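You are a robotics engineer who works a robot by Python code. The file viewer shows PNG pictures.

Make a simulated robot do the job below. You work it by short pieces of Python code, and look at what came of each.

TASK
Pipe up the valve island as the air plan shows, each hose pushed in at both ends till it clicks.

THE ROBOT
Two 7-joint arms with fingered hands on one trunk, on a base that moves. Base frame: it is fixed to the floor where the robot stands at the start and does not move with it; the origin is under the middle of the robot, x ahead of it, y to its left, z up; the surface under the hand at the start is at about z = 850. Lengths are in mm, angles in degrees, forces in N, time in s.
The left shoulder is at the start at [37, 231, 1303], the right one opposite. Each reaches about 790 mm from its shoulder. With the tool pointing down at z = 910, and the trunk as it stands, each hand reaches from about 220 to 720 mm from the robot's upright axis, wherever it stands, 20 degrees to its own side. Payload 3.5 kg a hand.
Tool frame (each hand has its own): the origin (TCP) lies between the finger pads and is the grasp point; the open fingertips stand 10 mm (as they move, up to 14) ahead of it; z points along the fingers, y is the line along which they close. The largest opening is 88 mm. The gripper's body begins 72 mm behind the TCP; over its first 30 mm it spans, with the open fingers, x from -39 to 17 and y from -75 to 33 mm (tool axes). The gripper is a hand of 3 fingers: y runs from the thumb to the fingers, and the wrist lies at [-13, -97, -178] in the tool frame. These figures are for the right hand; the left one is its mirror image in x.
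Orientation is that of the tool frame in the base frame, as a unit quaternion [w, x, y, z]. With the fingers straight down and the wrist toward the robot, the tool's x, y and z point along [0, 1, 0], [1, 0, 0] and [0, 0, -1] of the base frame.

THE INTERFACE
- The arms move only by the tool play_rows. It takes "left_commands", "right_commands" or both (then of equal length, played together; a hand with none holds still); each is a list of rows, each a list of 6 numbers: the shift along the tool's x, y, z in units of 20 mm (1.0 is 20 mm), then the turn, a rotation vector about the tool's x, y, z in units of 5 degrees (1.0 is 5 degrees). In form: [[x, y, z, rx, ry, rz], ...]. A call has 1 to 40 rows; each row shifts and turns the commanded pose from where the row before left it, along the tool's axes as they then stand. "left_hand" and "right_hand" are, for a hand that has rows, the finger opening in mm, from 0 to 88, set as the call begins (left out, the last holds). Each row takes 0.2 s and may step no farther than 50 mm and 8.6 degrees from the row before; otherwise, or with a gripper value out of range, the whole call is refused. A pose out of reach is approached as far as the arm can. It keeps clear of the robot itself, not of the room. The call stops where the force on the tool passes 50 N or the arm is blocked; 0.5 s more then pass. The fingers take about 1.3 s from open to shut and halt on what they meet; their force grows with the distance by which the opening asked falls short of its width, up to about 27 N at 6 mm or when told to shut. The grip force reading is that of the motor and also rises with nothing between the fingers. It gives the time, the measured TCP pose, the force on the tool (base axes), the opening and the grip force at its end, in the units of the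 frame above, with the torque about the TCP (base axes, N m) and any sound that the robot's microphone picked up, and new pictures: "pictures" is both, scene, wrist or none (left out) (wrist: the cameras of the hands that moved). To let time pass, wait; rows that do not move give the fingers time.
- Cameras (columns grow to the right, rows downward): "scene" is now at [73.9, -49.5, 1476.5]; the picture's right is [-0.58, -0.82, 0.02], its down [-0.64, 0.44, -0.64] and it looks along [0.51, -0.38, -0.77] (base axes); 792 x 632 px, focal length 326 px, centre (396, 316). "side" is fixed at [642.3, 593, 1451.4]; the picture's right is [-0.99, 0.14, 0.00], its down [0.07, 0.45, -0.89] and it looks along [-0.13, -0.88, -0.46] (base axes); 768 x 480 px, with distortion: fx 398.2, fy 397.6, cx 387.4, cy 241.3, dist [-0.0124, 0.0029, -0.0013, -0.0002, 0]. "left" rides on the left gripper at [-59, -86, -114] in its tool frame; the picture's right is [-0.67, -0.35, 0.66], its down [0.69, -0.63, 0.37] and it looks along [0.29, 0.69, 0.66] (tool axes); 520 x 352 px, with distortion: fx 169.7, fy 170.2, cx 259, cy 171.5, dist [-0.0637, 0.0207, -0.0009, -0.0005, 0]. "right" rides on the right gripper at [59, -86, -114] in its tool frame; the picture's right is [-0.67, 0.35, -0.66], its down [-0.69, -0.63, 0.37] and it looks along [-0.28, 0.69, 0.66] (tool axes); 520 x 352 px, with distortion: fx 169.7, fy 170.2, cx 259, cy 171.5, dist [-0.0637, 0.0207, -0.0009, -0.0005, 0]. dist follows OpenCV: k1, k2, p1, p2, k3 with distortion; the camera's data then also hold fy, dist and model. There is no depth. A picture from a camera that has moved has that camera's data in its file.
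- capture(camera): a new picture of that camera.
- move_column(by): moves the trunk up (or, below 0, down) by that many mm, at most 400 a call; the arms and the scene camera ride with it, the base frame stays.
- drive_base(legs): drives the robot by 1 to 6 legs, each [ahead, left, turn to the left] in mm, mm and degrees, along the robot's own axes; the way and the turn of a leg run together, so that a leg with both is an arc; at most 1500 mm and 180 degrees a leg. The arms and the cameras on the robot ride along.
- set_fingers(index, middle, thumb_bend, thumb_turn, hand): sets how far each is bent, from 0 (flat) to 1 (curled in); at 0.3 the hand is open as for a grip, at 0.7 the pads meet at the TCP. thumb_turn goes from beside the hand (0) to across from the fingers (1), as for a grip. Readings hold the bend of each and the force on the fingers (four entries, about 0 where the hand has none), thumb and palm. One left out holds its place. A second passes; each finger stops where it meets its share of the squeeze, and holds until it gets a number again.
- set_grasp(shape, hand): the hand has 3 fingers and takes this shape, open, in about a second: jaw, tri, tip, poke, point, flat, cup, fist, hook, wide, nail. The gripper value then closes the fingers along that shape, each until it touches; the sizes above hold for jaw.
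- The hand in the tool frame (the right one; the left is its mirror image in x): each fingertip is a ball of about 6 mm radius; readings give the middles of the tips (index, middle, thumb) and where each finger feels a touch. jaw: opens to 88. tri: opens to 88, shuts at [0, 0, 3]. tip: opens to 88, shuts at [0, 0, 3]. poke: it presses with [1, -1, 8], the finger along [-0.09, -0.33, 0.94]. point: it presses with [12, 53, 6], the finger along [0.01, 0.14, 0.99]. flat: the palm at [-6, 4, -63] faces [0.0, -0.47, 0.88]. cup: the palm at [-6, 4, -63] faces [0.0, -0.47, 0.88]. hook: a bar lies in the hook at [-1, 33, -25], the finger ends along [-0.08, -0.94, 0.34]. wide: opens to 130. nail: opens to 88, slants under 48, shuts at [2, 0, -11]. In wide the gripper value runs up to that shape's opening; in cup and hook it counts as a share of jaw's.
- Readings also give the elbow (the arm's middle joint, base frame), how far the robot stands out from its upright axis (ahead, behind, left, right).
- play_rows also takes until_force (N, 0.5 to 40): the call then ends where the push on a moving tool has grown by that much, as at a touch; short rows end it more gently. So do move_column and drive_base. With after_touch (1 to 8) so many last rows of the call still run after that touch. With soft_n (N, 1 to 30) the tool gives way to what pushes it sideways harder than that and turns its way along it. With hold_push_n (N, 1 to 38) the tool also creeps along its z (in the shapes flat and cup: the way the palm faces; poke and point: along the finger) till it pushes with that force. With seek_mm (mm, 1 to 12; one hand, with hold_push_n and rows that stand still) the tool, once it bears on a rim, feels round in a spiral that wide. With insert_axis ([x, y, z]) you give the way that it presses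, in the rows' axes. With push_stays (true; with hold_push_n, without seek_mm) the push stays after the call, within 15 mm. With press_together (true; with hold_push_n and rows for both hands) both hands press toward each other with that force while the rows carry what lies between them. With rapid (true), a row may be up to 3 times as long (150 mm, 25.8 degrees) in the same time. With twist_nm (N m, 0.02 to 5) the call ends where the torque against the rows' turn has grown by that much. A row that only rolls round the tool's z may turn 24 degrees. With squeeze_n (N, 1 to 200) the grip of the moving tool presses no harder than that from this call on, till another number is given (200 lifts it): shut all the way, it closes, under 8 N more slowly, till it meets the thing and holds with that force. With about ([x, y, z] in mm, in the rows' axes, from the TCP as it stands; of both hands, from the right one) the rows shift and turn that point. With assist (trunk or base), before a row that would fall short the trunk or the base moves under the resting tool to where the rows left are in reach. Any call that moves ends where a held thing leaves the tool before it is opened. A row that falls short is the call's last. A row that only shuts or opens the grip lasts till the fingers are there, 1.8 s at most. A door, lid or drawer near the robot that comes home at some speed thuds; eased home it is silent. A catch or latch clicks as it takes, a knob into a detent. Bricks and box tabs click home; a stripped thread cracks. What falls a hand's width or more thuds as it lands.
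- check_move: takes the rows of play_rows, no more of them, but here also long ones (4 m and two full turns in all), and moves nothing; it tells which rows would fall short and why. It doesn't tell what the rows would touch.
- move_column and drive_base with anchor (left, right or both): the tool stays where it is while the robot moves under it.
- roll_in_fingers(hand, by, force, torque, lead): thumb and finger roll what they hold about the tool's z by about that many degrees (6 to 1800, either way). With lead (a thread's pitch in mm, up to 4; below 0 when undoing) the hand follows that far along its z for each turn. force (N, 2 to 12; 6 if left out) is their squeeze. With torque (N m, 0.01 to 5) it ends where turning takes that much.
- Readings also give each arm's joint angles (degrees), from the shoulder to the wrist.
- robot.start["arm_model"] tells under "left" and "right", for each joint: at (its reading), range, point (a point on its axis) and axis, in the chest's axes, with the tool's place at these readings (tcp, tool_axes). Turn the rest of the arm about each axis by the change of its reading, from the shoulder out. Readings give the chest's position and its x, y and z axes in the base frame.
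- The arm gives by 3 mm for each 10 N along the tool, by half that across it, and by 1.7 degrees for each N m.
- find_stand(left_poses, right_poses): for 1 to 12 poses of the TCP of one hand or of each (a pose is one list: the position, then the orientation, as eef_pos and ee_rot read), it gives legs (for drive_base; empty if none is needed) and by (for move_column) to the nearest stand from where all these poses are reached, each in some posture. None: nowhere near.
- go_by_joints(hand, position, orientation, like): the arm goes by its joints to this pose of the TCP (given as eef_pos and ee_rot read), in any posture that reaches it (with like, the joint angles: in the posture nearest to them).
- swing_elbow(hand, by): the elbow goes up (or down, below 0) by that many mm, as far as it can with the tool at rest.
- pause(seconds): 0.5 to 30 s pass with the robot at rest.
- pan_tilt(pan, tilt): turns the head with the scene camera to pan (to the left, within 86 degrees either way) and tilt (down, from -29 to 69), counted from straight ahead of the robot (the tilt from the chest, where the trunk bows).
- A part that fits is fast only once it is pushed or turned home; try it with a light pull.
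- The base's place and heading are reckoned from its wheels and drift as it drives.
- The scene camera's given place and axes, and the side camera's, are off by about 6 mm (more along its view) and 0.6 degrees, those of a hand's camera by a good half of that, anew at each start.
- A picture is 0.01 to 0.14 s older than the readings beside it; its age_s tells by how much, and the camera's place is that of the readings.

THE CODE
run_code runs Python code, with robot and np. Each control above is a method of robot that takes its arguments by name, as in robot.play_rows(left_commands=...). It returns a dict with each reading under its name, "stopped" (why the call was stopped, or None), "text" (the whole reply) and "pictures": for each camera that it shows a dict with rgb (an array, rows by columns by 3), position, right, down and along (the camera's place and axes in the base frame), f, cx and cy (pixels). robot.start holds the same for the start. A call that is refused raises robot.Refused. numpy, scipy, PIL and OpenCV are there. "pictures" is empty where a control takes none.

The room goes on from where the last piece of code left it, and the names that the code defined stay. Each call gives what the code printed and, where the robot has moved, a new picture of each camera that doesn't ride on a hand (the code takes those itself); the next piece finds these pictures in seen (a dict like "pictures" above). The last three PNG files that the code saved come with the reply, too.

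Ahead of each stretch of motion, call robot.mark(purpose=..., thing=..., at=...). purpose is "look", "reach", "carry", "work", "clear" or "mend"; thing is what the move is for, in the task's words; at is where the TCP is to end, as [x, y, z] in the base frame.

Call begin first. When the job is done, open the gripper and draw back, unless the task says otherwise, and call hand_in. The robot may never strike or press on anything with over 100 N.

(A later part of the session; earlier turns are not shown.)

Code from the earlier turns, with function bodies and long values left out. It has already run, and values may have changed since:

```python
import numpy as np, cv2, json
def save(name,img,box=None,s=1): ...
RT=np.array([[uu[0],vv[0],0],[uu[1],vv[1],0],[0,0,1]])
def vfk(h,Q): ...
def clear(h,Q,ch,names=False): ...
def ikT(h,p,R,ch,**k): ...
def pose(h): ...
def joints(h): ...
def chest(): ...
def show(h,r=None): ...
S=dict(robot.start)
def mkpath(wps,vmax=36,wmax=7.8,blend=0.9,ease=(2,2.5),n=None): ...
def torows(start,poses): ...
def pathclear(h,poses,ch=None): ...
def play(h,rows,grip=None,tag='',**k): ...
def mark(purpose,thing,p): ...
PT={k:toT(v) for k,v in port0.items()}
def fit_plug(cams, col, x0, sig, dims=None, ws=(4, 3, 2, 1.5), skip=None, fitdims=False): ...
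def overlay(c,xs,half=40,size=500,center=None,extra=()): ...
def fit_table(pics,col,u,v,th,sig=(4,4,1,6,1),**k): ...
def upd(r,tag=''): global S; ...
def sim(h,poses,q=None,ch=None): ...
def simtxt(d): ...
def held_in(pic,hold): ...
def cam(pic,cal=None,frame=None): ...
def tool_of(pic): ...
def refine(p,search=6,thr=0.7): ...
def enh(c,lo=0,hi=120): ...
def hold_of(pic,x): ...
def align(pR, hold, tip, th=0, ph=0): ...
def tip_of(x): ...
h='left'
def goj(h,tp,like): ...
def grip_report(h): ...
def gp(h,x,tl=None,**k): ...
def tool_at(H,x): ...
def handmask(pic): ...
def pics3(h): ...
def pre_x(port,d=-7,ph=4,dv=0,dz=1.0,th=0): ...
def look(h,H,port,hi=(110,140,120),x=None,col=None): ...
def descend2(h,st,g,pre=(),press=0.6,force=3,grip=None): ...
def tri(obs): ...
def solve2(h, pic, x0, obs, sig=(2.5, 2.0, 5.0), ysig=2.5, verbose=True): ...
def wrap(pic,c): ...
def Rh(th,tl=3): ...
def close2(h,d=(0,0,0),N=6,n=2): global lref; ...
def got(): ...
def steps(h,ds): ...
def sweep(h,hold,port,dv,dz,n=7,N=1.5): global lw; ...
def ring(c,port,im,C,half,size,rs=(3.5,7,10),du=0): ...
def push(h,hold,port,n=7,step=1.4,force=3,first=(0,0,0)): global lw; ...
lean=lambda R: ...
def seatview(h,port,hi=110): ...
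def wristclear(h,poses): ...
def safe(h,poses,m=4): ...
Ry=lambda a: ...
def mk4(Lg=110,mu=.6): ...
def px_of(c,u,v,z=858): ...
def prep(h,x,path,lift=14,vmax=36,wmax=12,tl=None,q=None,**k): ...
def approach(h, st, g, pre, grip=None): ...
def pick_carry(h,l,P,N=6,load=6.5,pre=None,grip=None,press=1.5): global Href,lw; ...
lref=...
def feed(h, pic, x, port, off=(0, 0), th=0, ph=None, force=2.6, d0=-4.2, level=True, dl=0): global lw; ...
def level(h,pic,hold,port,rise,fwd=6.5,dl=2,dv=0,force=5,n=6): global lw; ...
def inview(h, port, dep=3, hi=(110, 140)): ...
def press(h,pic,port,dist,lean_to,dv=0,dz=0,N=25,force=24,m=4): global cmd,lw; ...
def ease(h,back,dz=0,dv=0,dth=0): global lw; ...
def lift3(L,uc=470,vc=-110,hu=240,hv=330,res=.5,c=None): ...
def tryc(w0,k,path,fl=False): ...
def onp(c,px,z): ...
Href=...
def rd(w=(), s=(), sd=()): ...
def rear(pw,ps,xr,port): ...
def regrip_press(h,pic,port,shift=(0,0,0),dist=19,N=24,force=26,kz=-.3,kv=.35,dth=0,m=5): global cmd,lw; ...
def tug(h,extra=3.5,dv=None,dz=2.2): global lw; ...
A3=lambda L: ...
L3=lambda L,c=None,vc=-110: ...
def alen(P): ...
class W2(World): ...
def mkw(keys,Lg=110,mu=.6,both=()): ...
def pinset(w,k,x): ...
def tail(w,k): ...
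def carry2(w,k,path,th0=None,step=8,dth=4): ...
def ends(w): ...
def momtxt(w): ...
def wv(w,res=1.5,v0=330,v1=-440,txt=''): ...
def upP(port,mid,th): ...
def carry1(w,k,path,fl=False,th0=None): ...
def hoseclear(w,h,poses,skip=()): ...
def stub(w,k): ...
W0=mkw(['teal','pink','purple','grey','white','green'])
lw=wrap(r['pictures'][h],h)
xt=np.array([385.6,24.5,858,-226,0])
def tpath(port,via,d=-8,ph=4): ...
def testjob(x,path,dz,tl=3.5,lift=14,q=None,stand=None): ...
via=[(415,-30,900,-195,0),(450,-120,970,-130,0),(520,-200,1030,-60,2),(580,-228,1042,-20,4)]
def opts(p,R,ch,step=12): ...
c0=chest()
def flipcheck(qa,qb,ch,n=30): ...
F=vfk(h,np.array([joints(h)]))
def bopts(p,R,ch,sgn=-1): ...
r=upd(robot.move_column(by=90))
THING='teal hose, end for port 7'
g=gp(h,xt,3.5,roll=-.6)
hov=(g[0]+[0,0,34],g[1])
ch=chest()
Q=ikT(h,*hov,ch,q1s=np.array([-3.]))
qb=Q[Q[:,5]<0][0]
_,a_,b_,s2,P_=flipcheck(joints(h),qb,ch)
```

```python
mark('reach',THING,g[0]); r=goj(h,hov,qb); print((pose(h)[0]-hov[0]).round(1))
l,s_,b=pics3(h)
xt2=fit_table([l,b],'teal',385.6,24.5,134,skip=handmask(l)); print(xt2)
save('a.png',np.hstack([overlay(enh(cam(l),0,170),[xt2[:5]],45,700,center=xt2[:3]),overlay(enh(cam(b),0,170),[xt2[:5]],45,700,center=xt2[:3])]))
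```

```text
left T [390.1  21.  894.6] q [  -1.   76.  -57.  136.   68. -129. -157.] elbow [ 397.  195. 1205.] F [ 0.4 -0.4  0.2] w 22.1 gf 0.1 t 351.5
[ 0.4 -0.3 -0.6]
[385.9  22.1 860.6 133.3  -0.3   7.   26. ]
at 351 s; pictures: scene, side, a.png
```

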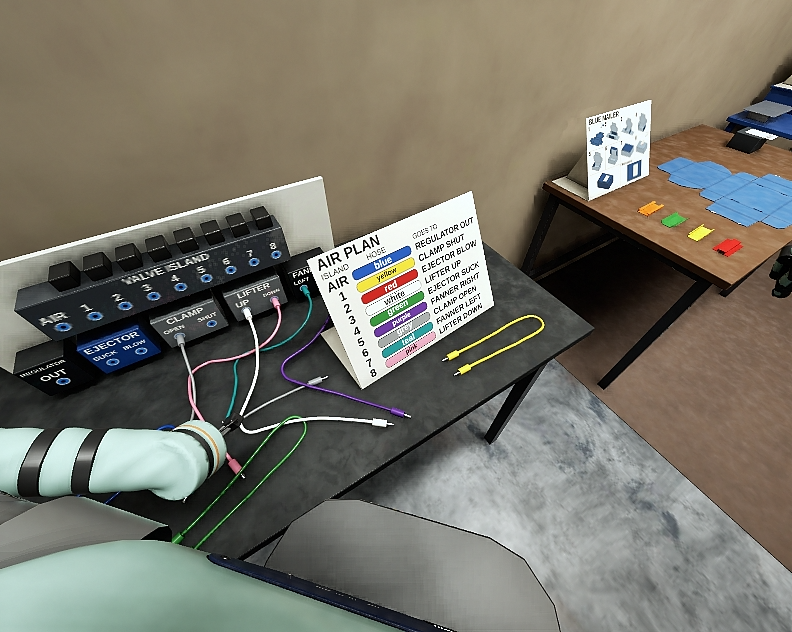

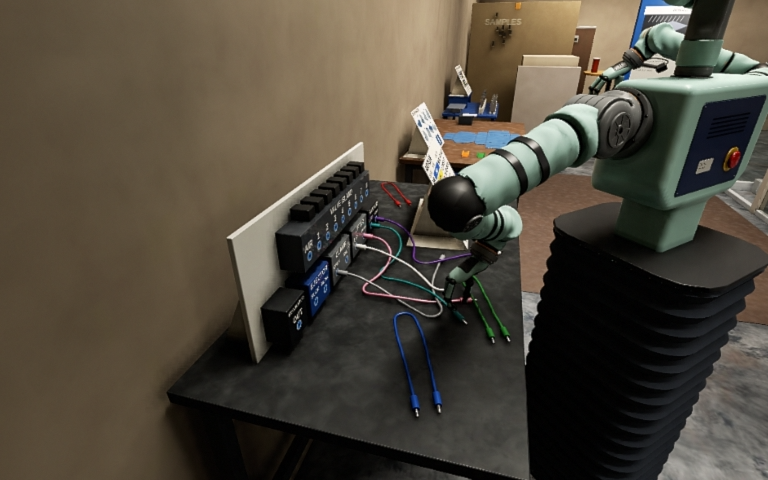

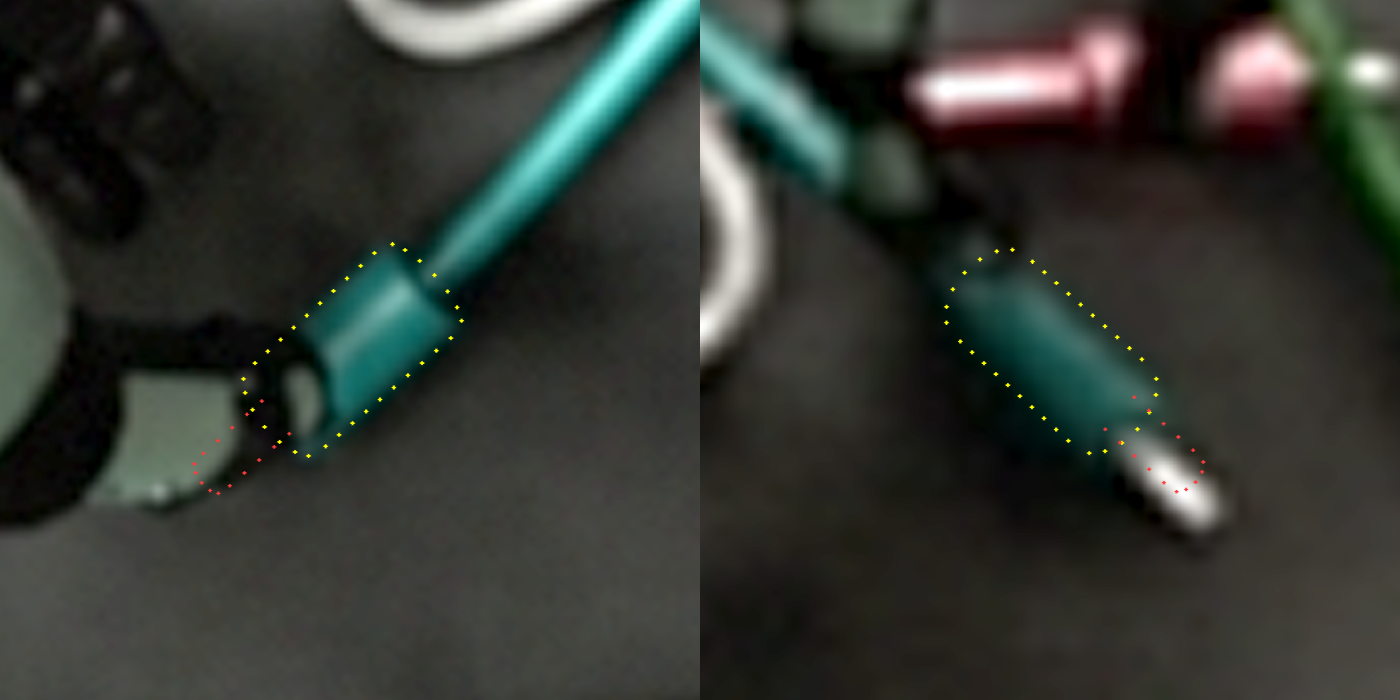

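```python
for z,ph in ((858,0),(859.2,-5),(860,-8)):
    print(fit_plug([cam(l)],'teal',[385,23,z,133,ph],(4,4,.05,6,.1),skip=handmask(l)).round(1))
xt=np.array(fit_plug([cam(l)],'teal',[385,23,859.2,133,-5],(4,4,.05,6,.1),skip=handmask(l))[:5]); xt[3]-=360
save('a.png',np.hstack([overlay(enh(cam(l),0,130),[xt],30,700,center=xt[:3]),overlay(enh(cam(b),0,170),[xt],45,700,center=xt[:3])]))
P=prep(h,xt,tpath('7',via,d=-12,ph=0),tl=3.5,roll=-.6,vmax=45,lift=14)
print([round(lean(R),1) for p,R in P['poses']]); print(hoseclear(W0,h,P['poses'],skip=('teal',)))
```

```text
[385.3  24.6 858.  135.5  -0.    7.   26. ]
[385.1  23.8 859.2 132.8  -5.    7.   26. ]
[384.9  23.4 860.  130.5  -8.    7.   26. ]
23 rows err 0.000 arm 79(row 26) hand 22 self 93 limit 8 q4min 81 q6min 49 dq 15 end [40, 76, -48, 81, 116, -51, -30] (23, 'table', 6) wrist 79.8 lean 8.5 OK
[np.float64(-2.3), np.float64(-3.4), np.float64(-5.1), np.float64(-7.0), np.float64(-8.2), np.float64(-8.5), np.float64(-8.4), np.float64(-7.9), np.float64(-7.0), np.float64(-6.0), np.float64(-4.6), np.float64(-3.0), np.float64(-1.3), np.float64(0.6), np.float64(2.5), np.float64(4.5), np.float64(6.6), np.float64(8.7), np.float64(10.2), np.float64(10.4), np.float64(9.2), np.float64(8.6), np.float64(8.5)]
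{'green': 21}
at 351 s; pictures: a.png
```

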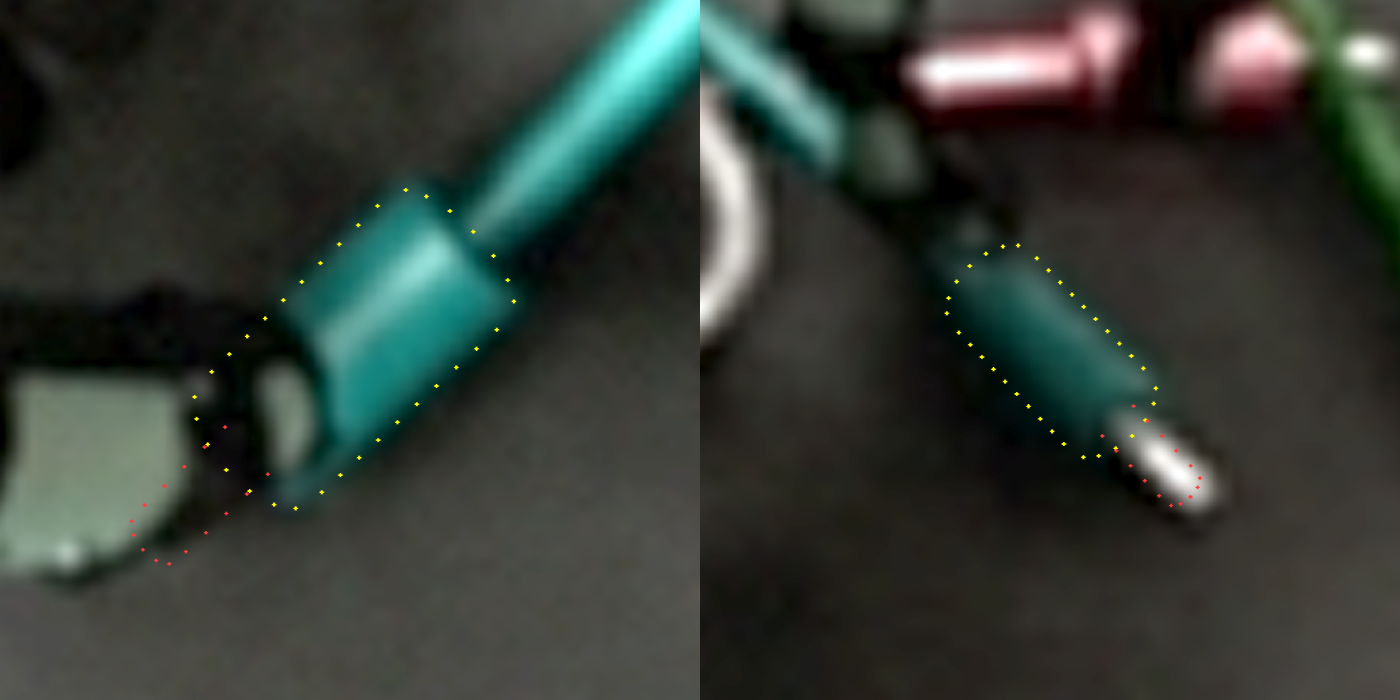

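```python
def pick_carry(h,l,P,N=6,load=6.5,pre=None,grip=None,press=1.5,N2=None):
    global Href,lw
    g=P['g']; st=tool_of(l); mark('reach',THING,g[0])
    pre=pre or [g[0]+[0,0,min(9,st[0][2]-g[0][2])]]
    descend2(h,st,g,pre=pre,press=press,grip=grip); grip_report(h); p=pose(h)[0]; Fz=S[h+'_ft_force'][2]; print('  off',(p-g[0]).round(1))
    tt=S.get(h+'_touch'); tp=np.array(S[h+'_fingertips'])
    if p[2]>g[0][2]+2.2 or (tt and any(t is not None and abs(t[1]-q[1])>8 and f>1 for t,q,f in zip(tt,tp,np.array(S[h+'_finger forces'])[[0,1,4]]))): print('stopped high or on something'); return False
    return close_carry(h,P,N,-float(np.clip((load-Fz)/3,-.6,2.0)),N2)
def close_carry(h,P,N,dz,N2=None):
    global Href,lw
    if not close2(h,(0,0,dz),N): print('bad grip'); return False
    f=S[h+'_finger forces']
    if min(f[0],f[1])<.5: print('one finger is idle'); return False
    return go_carry(h,P,N2 or N)
def go_carry(h,P,N):
    global Href,lw
    Href=P['H']; mark('carry',THING,P['poses'][-1][0])
    r=play(h,P['rows'],rapid=True,pictures='wrist',squeeze_n=N); grip_report(h); lw=wrap(r['pictures'][h],h); return True
print(pick_carry(h,l,P,6,4.3,press=.8,N2=8))
```

```text
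left T [385.9  21.  861. ] q [  -2.   72.  -60.  130.   59. -123. -162.] elbow [ 390.  193. 1187.] F [ 0.2 -1.   1.3] w 22.2 gf 0.0 t 354.7
   {'left_touch': [None, None, [-2.4, -20.2, 10.6]], "left joints allow a turn about the tool's z of": [50.0, -230.0], 'a touch in row 12; it went on from row 15': ''}
  F [0.0, 0.0, 1.0] tips [[-4.9, 17.8, 3.6], [8.7, 16.1, 3.8], [-0.3, -17.8, 3.5]] touch-tip [None, None, [-2.1, -2.4, 7.1]]
  off [-3.3  0.5 -0.2]
left T [387.3  23.2 860.5] q [  -2.   72.  -60.  130.   59. -123. -162.] elbow [ 393.  190. 1186.] F [1.2 2.3 7.5] w 7.0 gf 6.1 t 355.8
   {'left_mean force': [0.24, 0.04, 5.78], 'left_touch': [[-8.1, 9.0, 9.2], None, [1.3, -9.5, 2.5]], 'right_mean force': [0.1, 0.12, 0.0], "left joints allow a turn about the tool's z of": [50.0, -230.0]}
  F [9.1, 0.2, 2.0] tips [[-5.1, 8.8, 4.1], [8.7, 9.9, 3.7], [1.0, -14.0, 2.4]] touch-tip [[-3.0, 0.2, 5.1], None, [0.3, 4.5, 0.1]]
one finger is idle
False
at 356 s; pictures: scene, side
```

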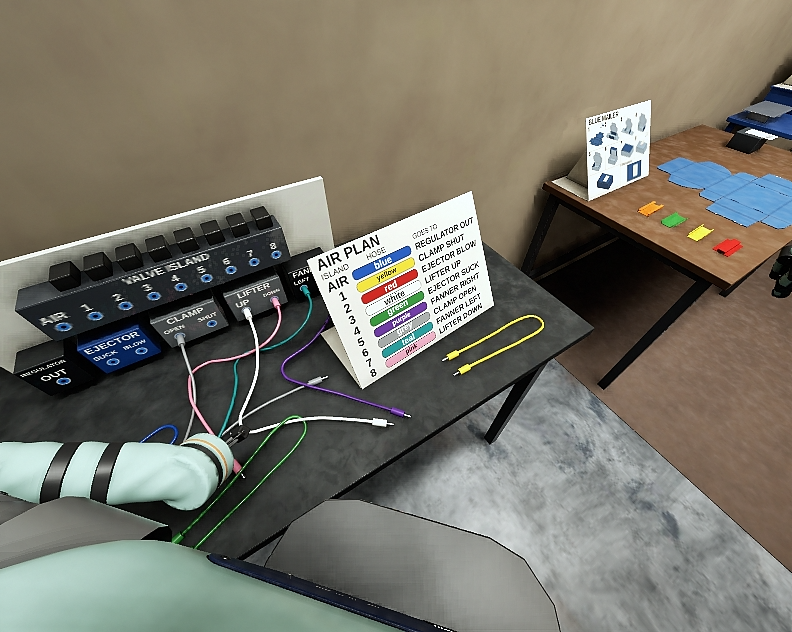

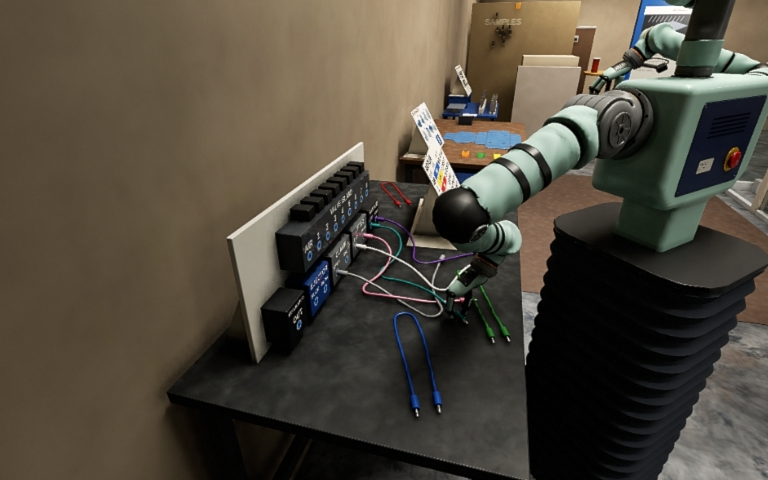

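```python
refine(lref); xr=held_in(lref,P['H']); xf=np.array(fit_plug([cam(lref)],'teal',[385,23,858.8,133,-4],(4,4,.05,6,.1),skip=handmask(lref))[:5]); print(xf.round(1),hold_of(lref,xf))
save('a.png',overlay(enh(cam(lref),0,110),[xf],30,700,center=xf[:3]))
```

```text
[384.5  24.2 858.8 132.9  -4. ] {'C': array([ 4.7, -1.4,  2.3]), 'a': array([ 1. , -0. ,  0.1])}
at 356 s; pictures: a.png
```

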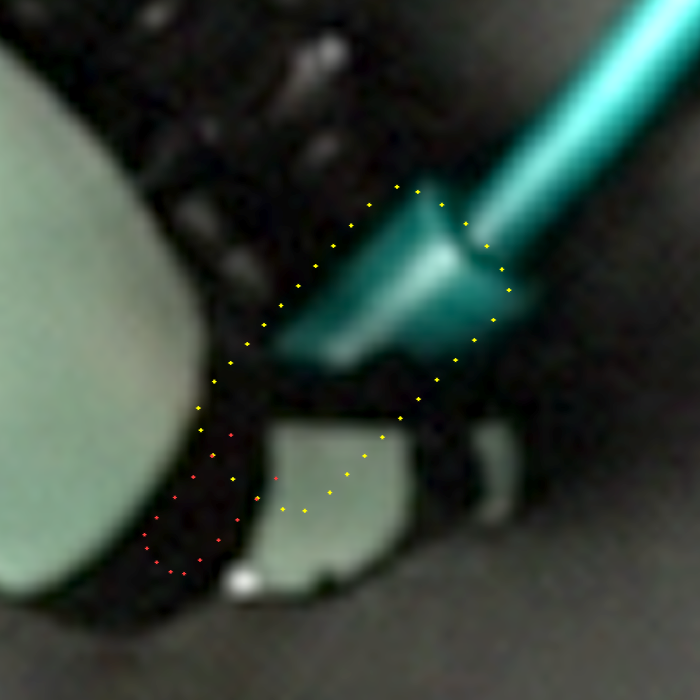

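```python
go_carry(h,P,8); port='7'
```

```text
left T [ 661.9 -229.  1028.5] q [ 40.  77. -48.  82. 117. -50. -32.] elbow [ 476.   94. 1270.] F [ 0.3 -0.3 -0.1] w 4.5 gf 8.1 t 360.9
   {'left_touch': [[-5.4, 5.4, 5.3], [8.6, 5.1, 3.6], [-0.3, -8.8, 2.7]], "left joints allow a turn about the tool's z of": [90.0, -20.0]}
  F [4.3, 5.0, 9.5] tips [[-5.1, 8.8, 4.1], [8.9, 7.6, 3.3], [0.3, -13.1, 2.5]] touch-tip [[-0.3, -3.4, 1.2], [-0.3, -2.5, 0.3], [-0.6, 4.3, 0.2]]
at 361 s; pictures: scene, side
```

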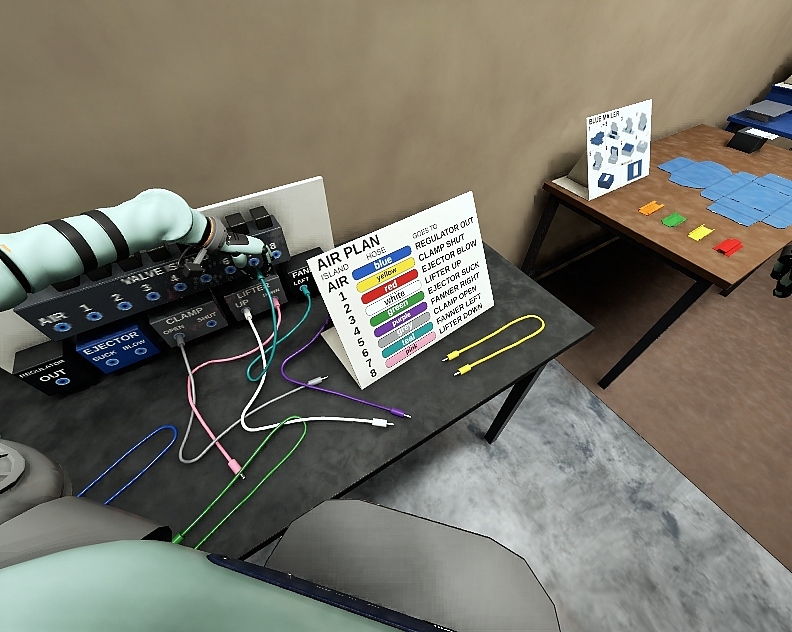

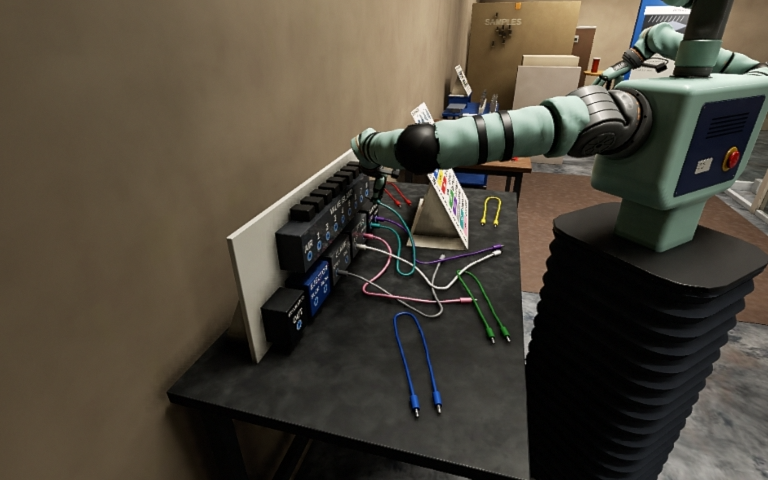

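```python
l,s_,b=got(); H=P['H']; x0=look(h,H,port,hi=(110,130,120))
```

```text
nominal [ 667.1 -230.1 1029.1   -0.2   -0.1] tip [-12.8   0.7   1.1]
at 361 s; pictures: a.png, b.png
```

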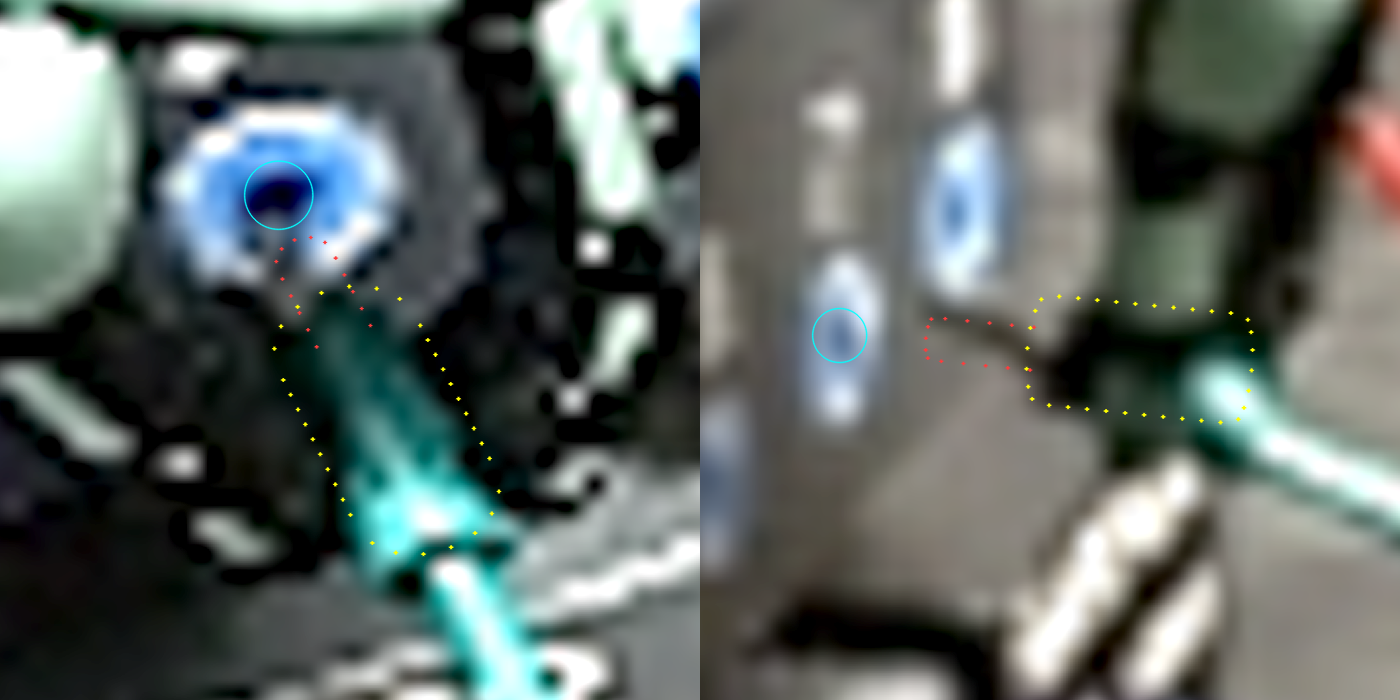

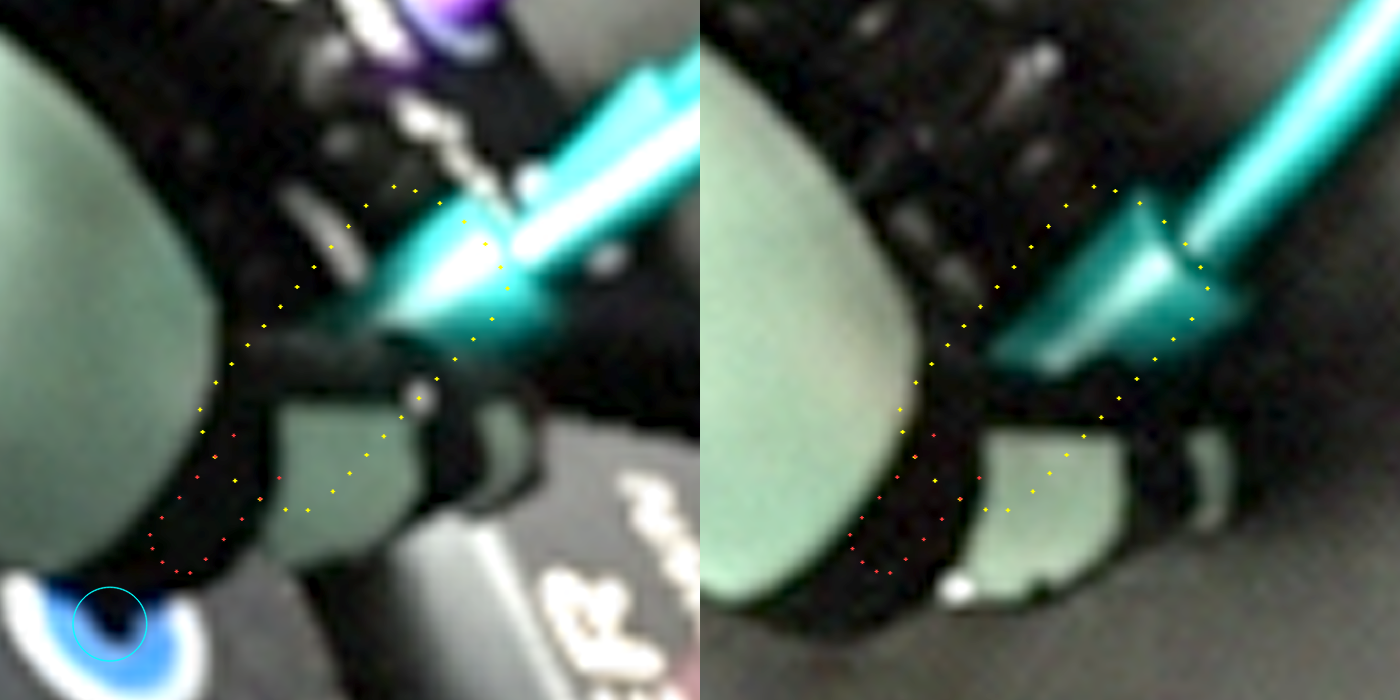

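```python
obs=rd(w=[('pt',513,256,-13,.5),('ln',580,208,.8)],s=[('pt',445,556,-13,.7),('ln',352,375,.7),('ln',282,262,.7)],sd=[('pt',222,313,28,1.3),('ln',300,345,.8),('ln',575,440,1.0)])
x=solve2(h,l,x0,obs,sig=(3.5,2.5,15)); print('tip',(tip_of(x)-PT[port]).round(1),'hold',hold_of(l,x)['C'].round(1),'lean',lean(tool_of(l)[1])); look(h,H,port,hi=(130,150,120),x=x)
hold=hold_of(l,x)
for ph in (15,12,10,8,6):
    ps=[align(tool_of(l),hold,PT[port]+[d,0,0],0,ph) for d in (0,2)]; print(ph,round(lean(ps[0][1]),1),pathclear(h,ps[:1])[0],pathclear(h,ps[1:])[0])
```

```text
x [ 665.7 -229.  1025.2    2.4   15.2] d [-1.3  1.2 -3.9  2.5 15.3] tip sd [0.5 0.5 0.9] res [-0.4 -1.6  1.  -1.6 -1.  -0.6  1.1 -0.4 -0.1  0.3  1.2  0.2  2.   0.8 -0.6 -0.5]
tip [-15.2   3.1   4.5] hold [ 3.2 -1.8  4.9] lean 8.401112963103067
nominal [ 667.1 -230.1 1029.1   -0.2   -0.1] tip [-12.8   0.7   1.1]
15 8.2 (12, 'island', 3) (10, 'island', 3)
12 5.2 (9, 'island', 3) (7, 'island', 4)
10 3.2 (7, 'island', 4) (5, 'island', 4)
8 1.2 (4, 'sol', 2) (3, 'sol', 2)
6 -0.8 (1, 'sol', 2) (0, 'sol', 2)
at 361 s; pictures: a.png, b.png
```

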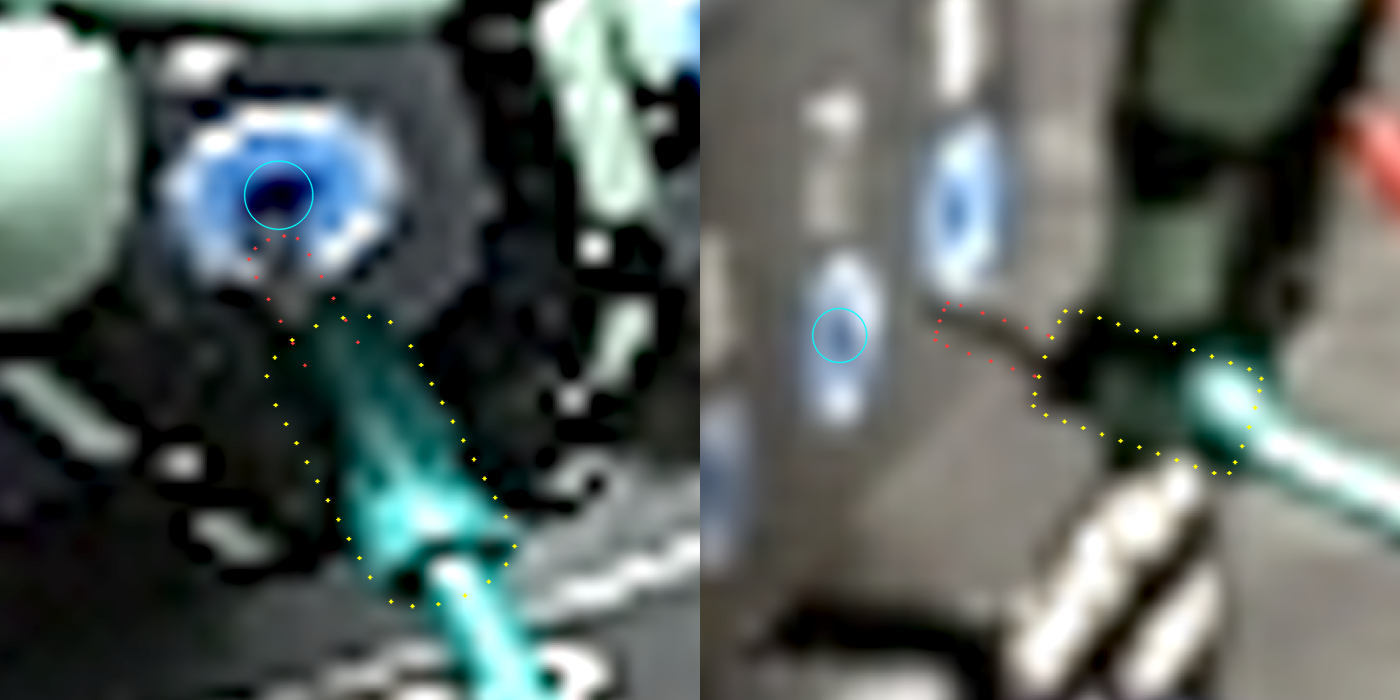

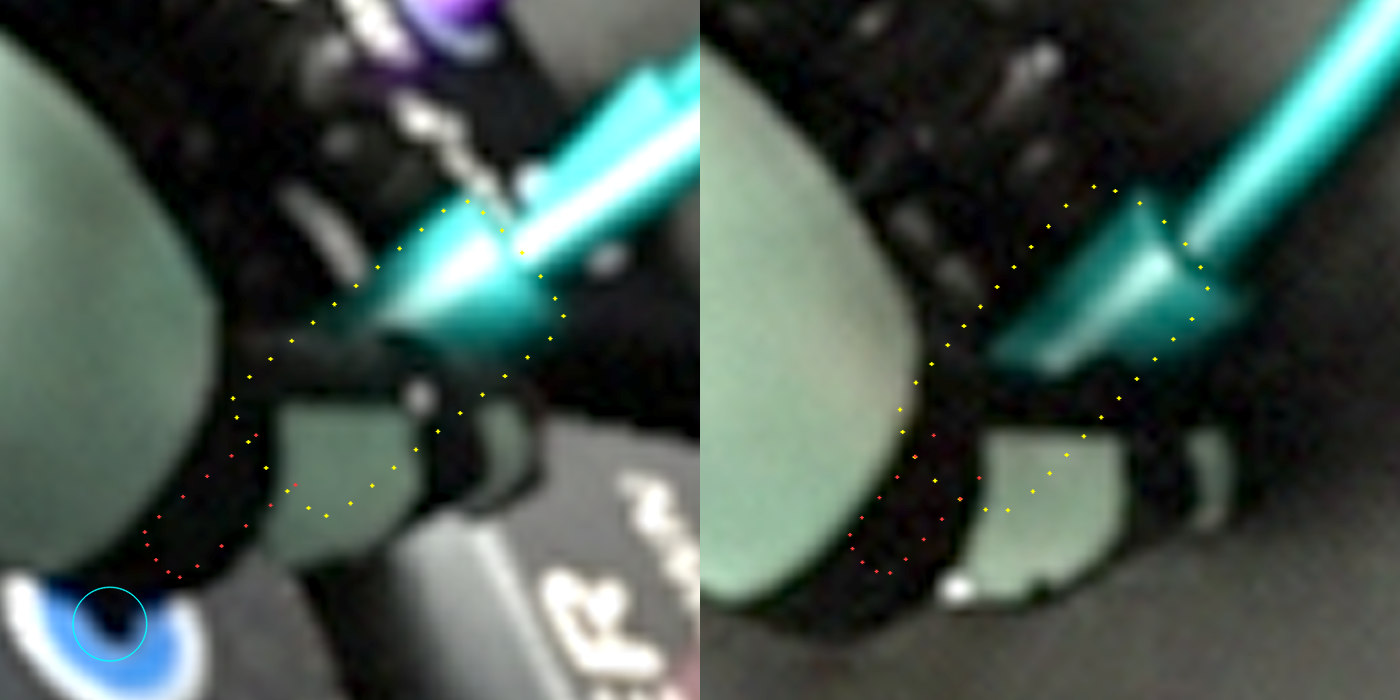

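```python
def near(h,pic,x,port,ph,th=0,d=-4.6,off=(0,0),N=None,n=3):
    global lw
    hold=hold_of(pic,x); st=tool_of(pic); e=align(st,hold,PT[port]+[d,off[0],off[1]],th,ph); ps=mkpath([st,e],vmax=8,wmax=3.5,ease=(1.2,1.5))
    if not safe(h,ps): return None
    k={} if N is None else dict(squeeze_n=N,grip=0)
    r=play(h,torows(st,ps),pictures='wrist',**k); lw=wrap(r['pictures'][h],h); grip_report(h); return hold
mark('work',THING,PT[port]+[-20,0,0]); hold=near(h,l,x,port,10,N=10,off=(0,-.5))
```

```text
clear (10, 'island', 3) wrist 67.8 
left T [ 671.2 -232.7 1025.6] q [ 43.  72. -47.  72. 127. -61. -37.] elbow [ 481.   70. 1256.] F [ 0.4 -0.  -0.6] w 5.2 gf 9.8 t 361.8
   {'left_touch': [[-6.0, 4.8, 4.0], [9.5, 5.1, 3.7], [0.2, -8.8, 2.6]], "left joints allow a turn about the tool's z of": [50.0, -30.0]}
  F [5.2, 6.4, 11.9] tips [[-5.3, 10.1, 3.9], [8.9, 7.6, 3.3], [-0.8, -11.5, 2.7]] touch-tip [[-0.7, -5.3, 0.1], [0.6, -2.5, 0.4], [1.0, 2.7, -0.1]]
at 362 s; pictures: scene, side
```

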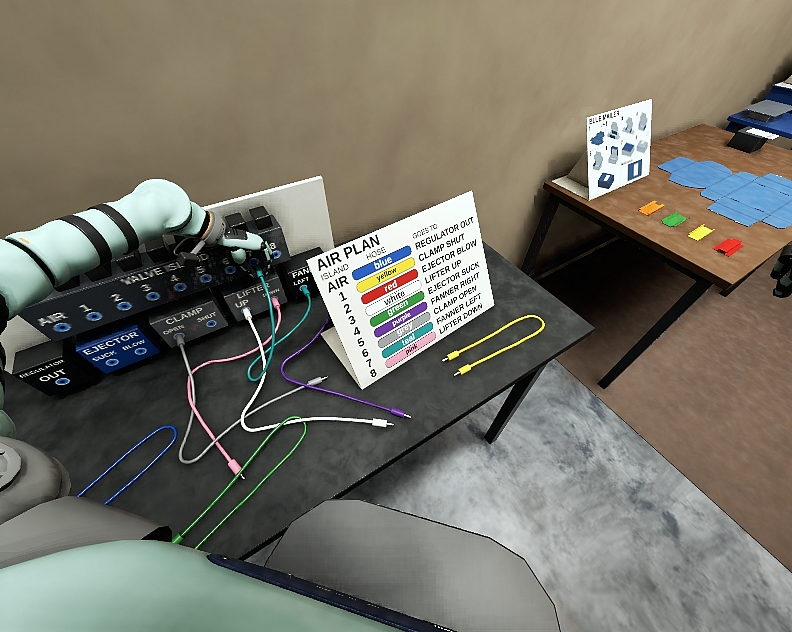

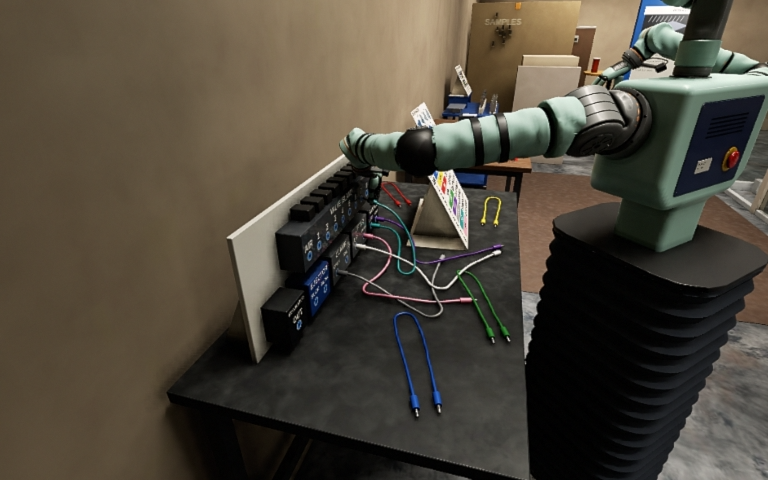

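```python
l,s_,b=got(); x0=look(h,hold,port,hi=(150,170,140))
```

```text
nominal [ 675.8 -231.4 1022.4   -0.1    9.7] tip [-4.5 -0.5 -0.8]
at 362 s; pictures: a.png, b.png
```

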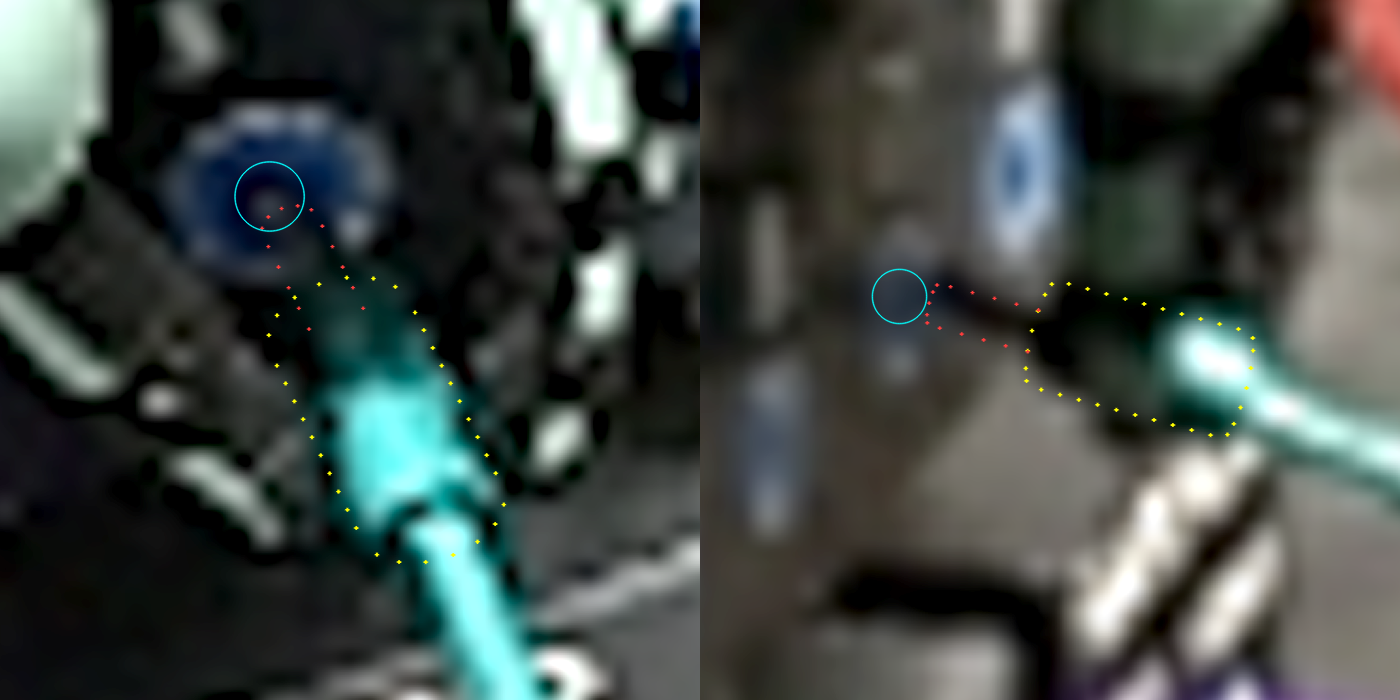

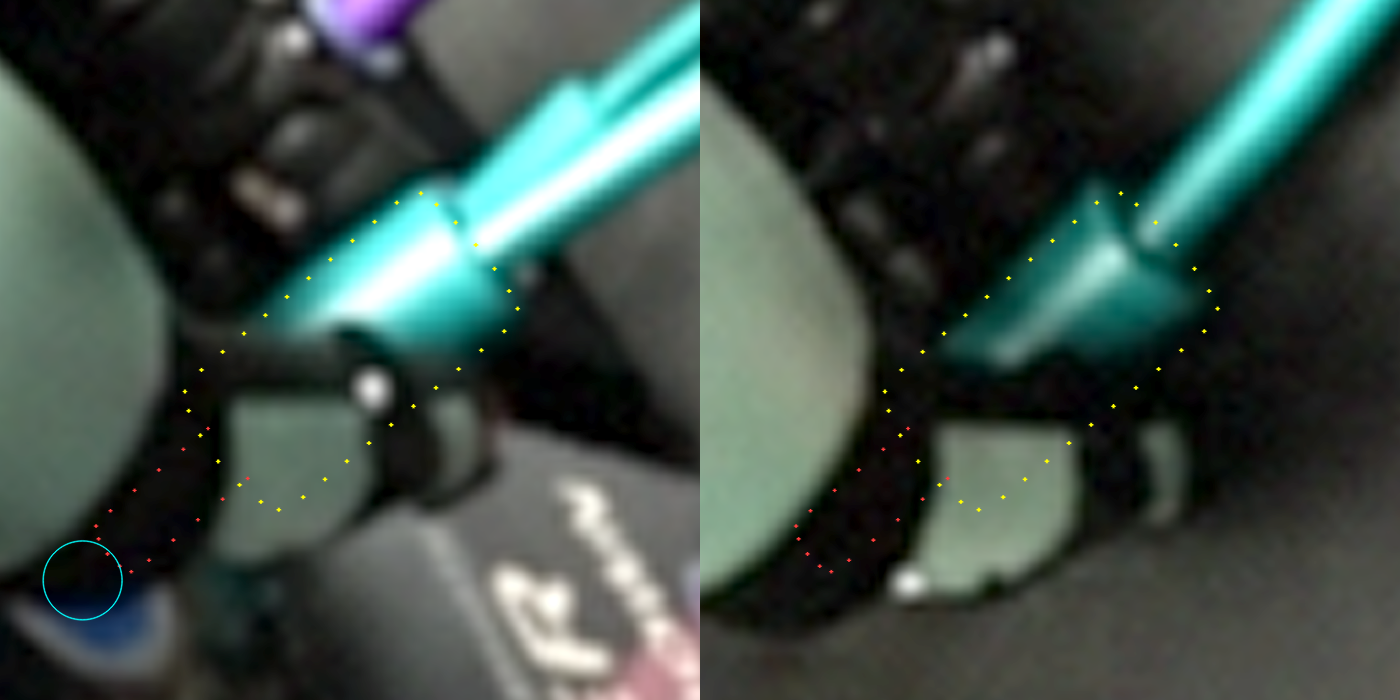

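```python
obs=rd(w=[('pt',470,245,-13,.5),('ln',540,196,.8)],s=[('pt',430,513,-13,.7),('ln',345,332,.8),('pt',270,214,27,1.0)],sd=[('ln',252,301,.7),('ln',310,323,.7),('ln',575,408,1.0)])
x=solve2(h,l,x0,obs,sig=(1.5,1.5,4)); print('tip',(tip_of(x)-PT[port]).round(1),'hold',hold_of(l,x)['C'].round(1))
hold,d=feed(h,l,x,port,off=(0,-0.3),th=0,ph=x[4]-1,dl=4,d0=-3.2)
```

```text
x [ 675.6 -231.3 1022.5    2.9   13.6] d [-0.2  0.1  0.1  3.   3.9] tip sd [0.4 0.6 0.6] res [-0.1  0.1  1.   0.3 -1.8 -0.6  1.2 -0.5  1.4  0.3  1.3  0.4  1.4 -0.1 -0.8 -0.9]
tip [-5.1  1.   1.1] hold [ 3.  -1.9  4.9]
  clear (2, 'sol', 2) wrist 64.8 NOT CLEAR
at 362 s; pictures: none, as the robot has not moved
```

```python
hold,d=feed(h,l,x,port,off=(0,-0.3),th=1.5,ph=13.8,dl=5,d0=-3.2)
```

```text
clear (5, 'island', 3) wrist 64.9 
left T [ 678.1 -232.5 1025.6] q [ 43.  72. -47.  71. 125. -60. -38.] elbow [ 483.   68. 1256.] F [-0.8  0.8 -0.8] w 5.3 gf 10.3 t 363.9
  STOPPED stopped in row 8 (left hand): the force on the tool changed by as much as was asked; the commanded pose now lies on the row's line, as far along as the tool got
   {'left_touch': [[-5.9, 5.3, 4.6], [8.9, 4.8, 3.4], [-0.4, -9.2, 4.1]], "left joints allow a turn about the tool's z of": [50.0, -30.0], 'stopped in row 8 (left hand)': "the force on the tool changed by as much as was asked; the commanded pose now lies on the row's line, as far along as the tool got"}
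  tip at [1.2 0.6 1.2] None rows [-4.2, -3.2, -1.9, -0.8, 0.4]
  F [6.4, 5.2, 11.7] tips [[-5.3, 10.1, 3.9], [8.9, 7.6, 3.3], [-0.7, -11.9, 2.8]] touch-tip [[-0.6, -4.8, 0.7], [0.0, -2.8, 0.1], [0.3, 2.7, 1.3]]
at 364 s; pictures: scene, side
```

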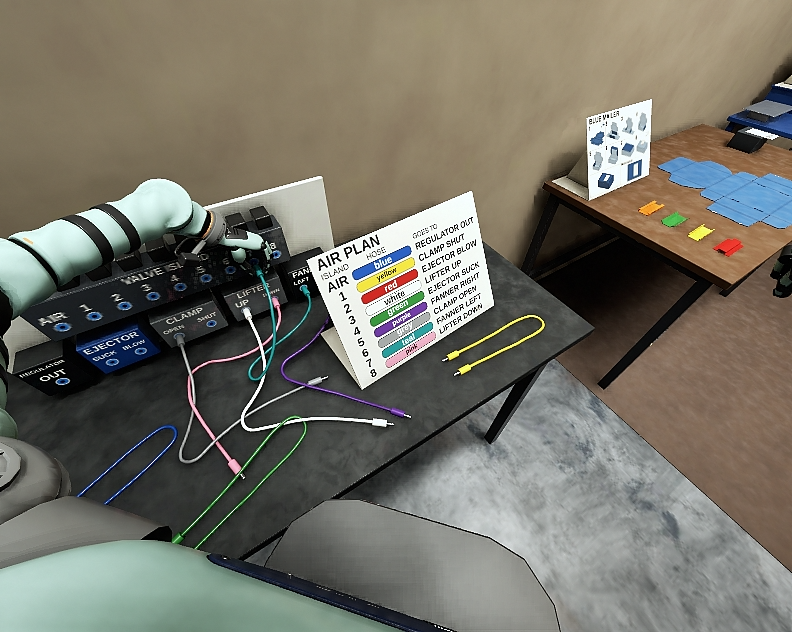

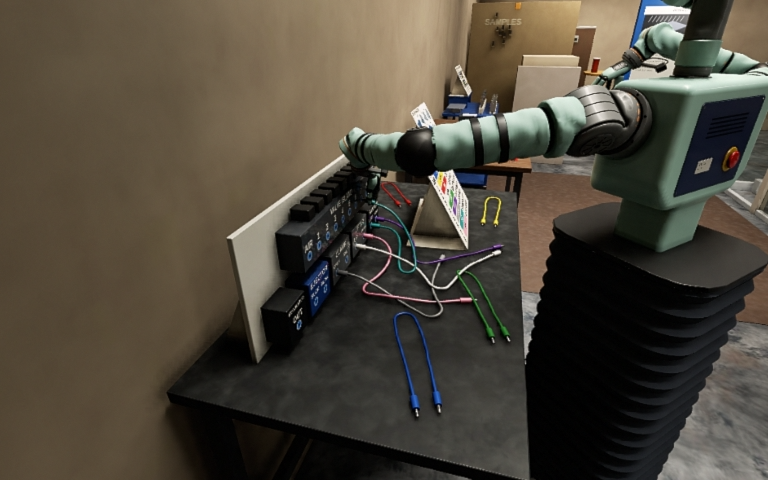

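```python
l,s_,b=got(); print(held_in(l,hold).round(1)); d=level(h,l,hold,port,6.0,fwd=6,dl=4,dv=0.6,force=6)
```

```text
[ 682.2 -231.3 1021.5    1.9   16. ]
  clear (7, 'island', 4) wrist 68.8 
left T [ 681.1 -234.7 1031.5] q [ 42.  73. -47.  74. 120. -56. -38.] elbow [ 482.   74. 1260.] F [-5.7  0.2 -1.6] w 5.4 gf 9.8 t 365.4
   {'left_touch': [[-6.1, 5.7, 4.7], [8.3, 3.3, 5.6], [-1.8, -8.3, 4.7]], "left joints allow a turn about the tool's z of": [60.0, -20.0]}
  tip at [ 4.2 -0.5  9.7] None
  F [5.7, 3.7, 9.4] tips [[-5.3, 10.1, 3.9], [9.4, 6.8, 2.9], [-2.1, -11.5, 3.1]] touch-tip [[-0.8, -4.4, 0.8], [-1.1, -3.5, 2.7], [0.3, 3.2, 1.6]]
at 365 s; pictures: scene, side
```

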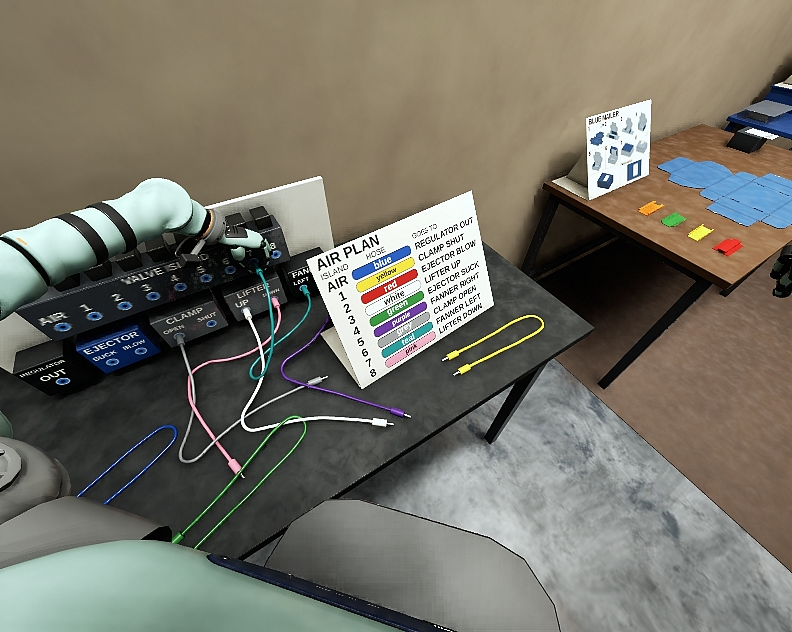

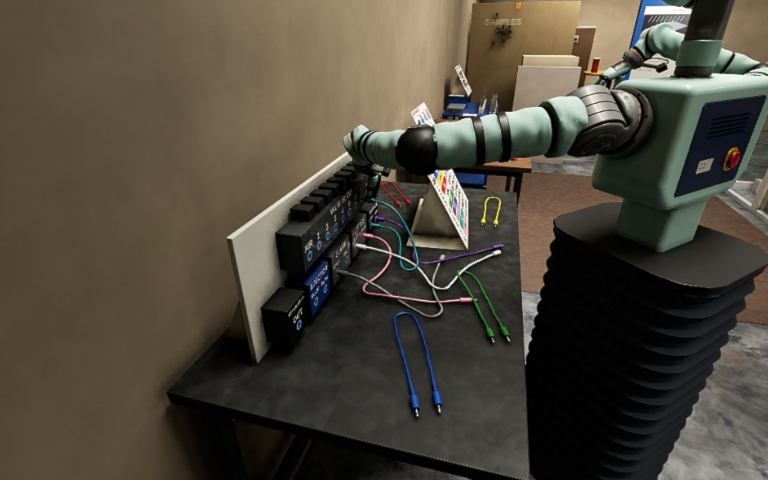

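```python
def inview(h,port,dep=3,hi=(130,170,140)):
    xr=np.r_[PT[port]+[-29.5+dep,0,0],0,0]; ex=[(PT[port],3.5)]
    save('a.png',np.hstack([overlay(enh(cam(l),0,hi[0]),[xr],30,600,center=xr[:3],extra=ex),overlay(enh(cam(s_),0,hi[1]),[xr],30,600,center=xr[:3]+[5,0,0],extra=ex),overlay(enh(cam(b),0,hi[-1]),[xr],40,600,center=xr[:3],extra=ex)])); print('level plug in tool',hold_of(l,xr)['C'].round(1),'lean',round(lean(tool_of(l)[1]),1),'F',(np.array(S[h+'_ft_force'])@RT).round(1)); return xr
l,s_,b=got(); xr=inview(h,port,4)
```

```text
level plug in tool [-0.5 -3.   4.2] lean 9.6 F [-5.7  0.2 -1.6]
at 365 s; pictures: a.png
```

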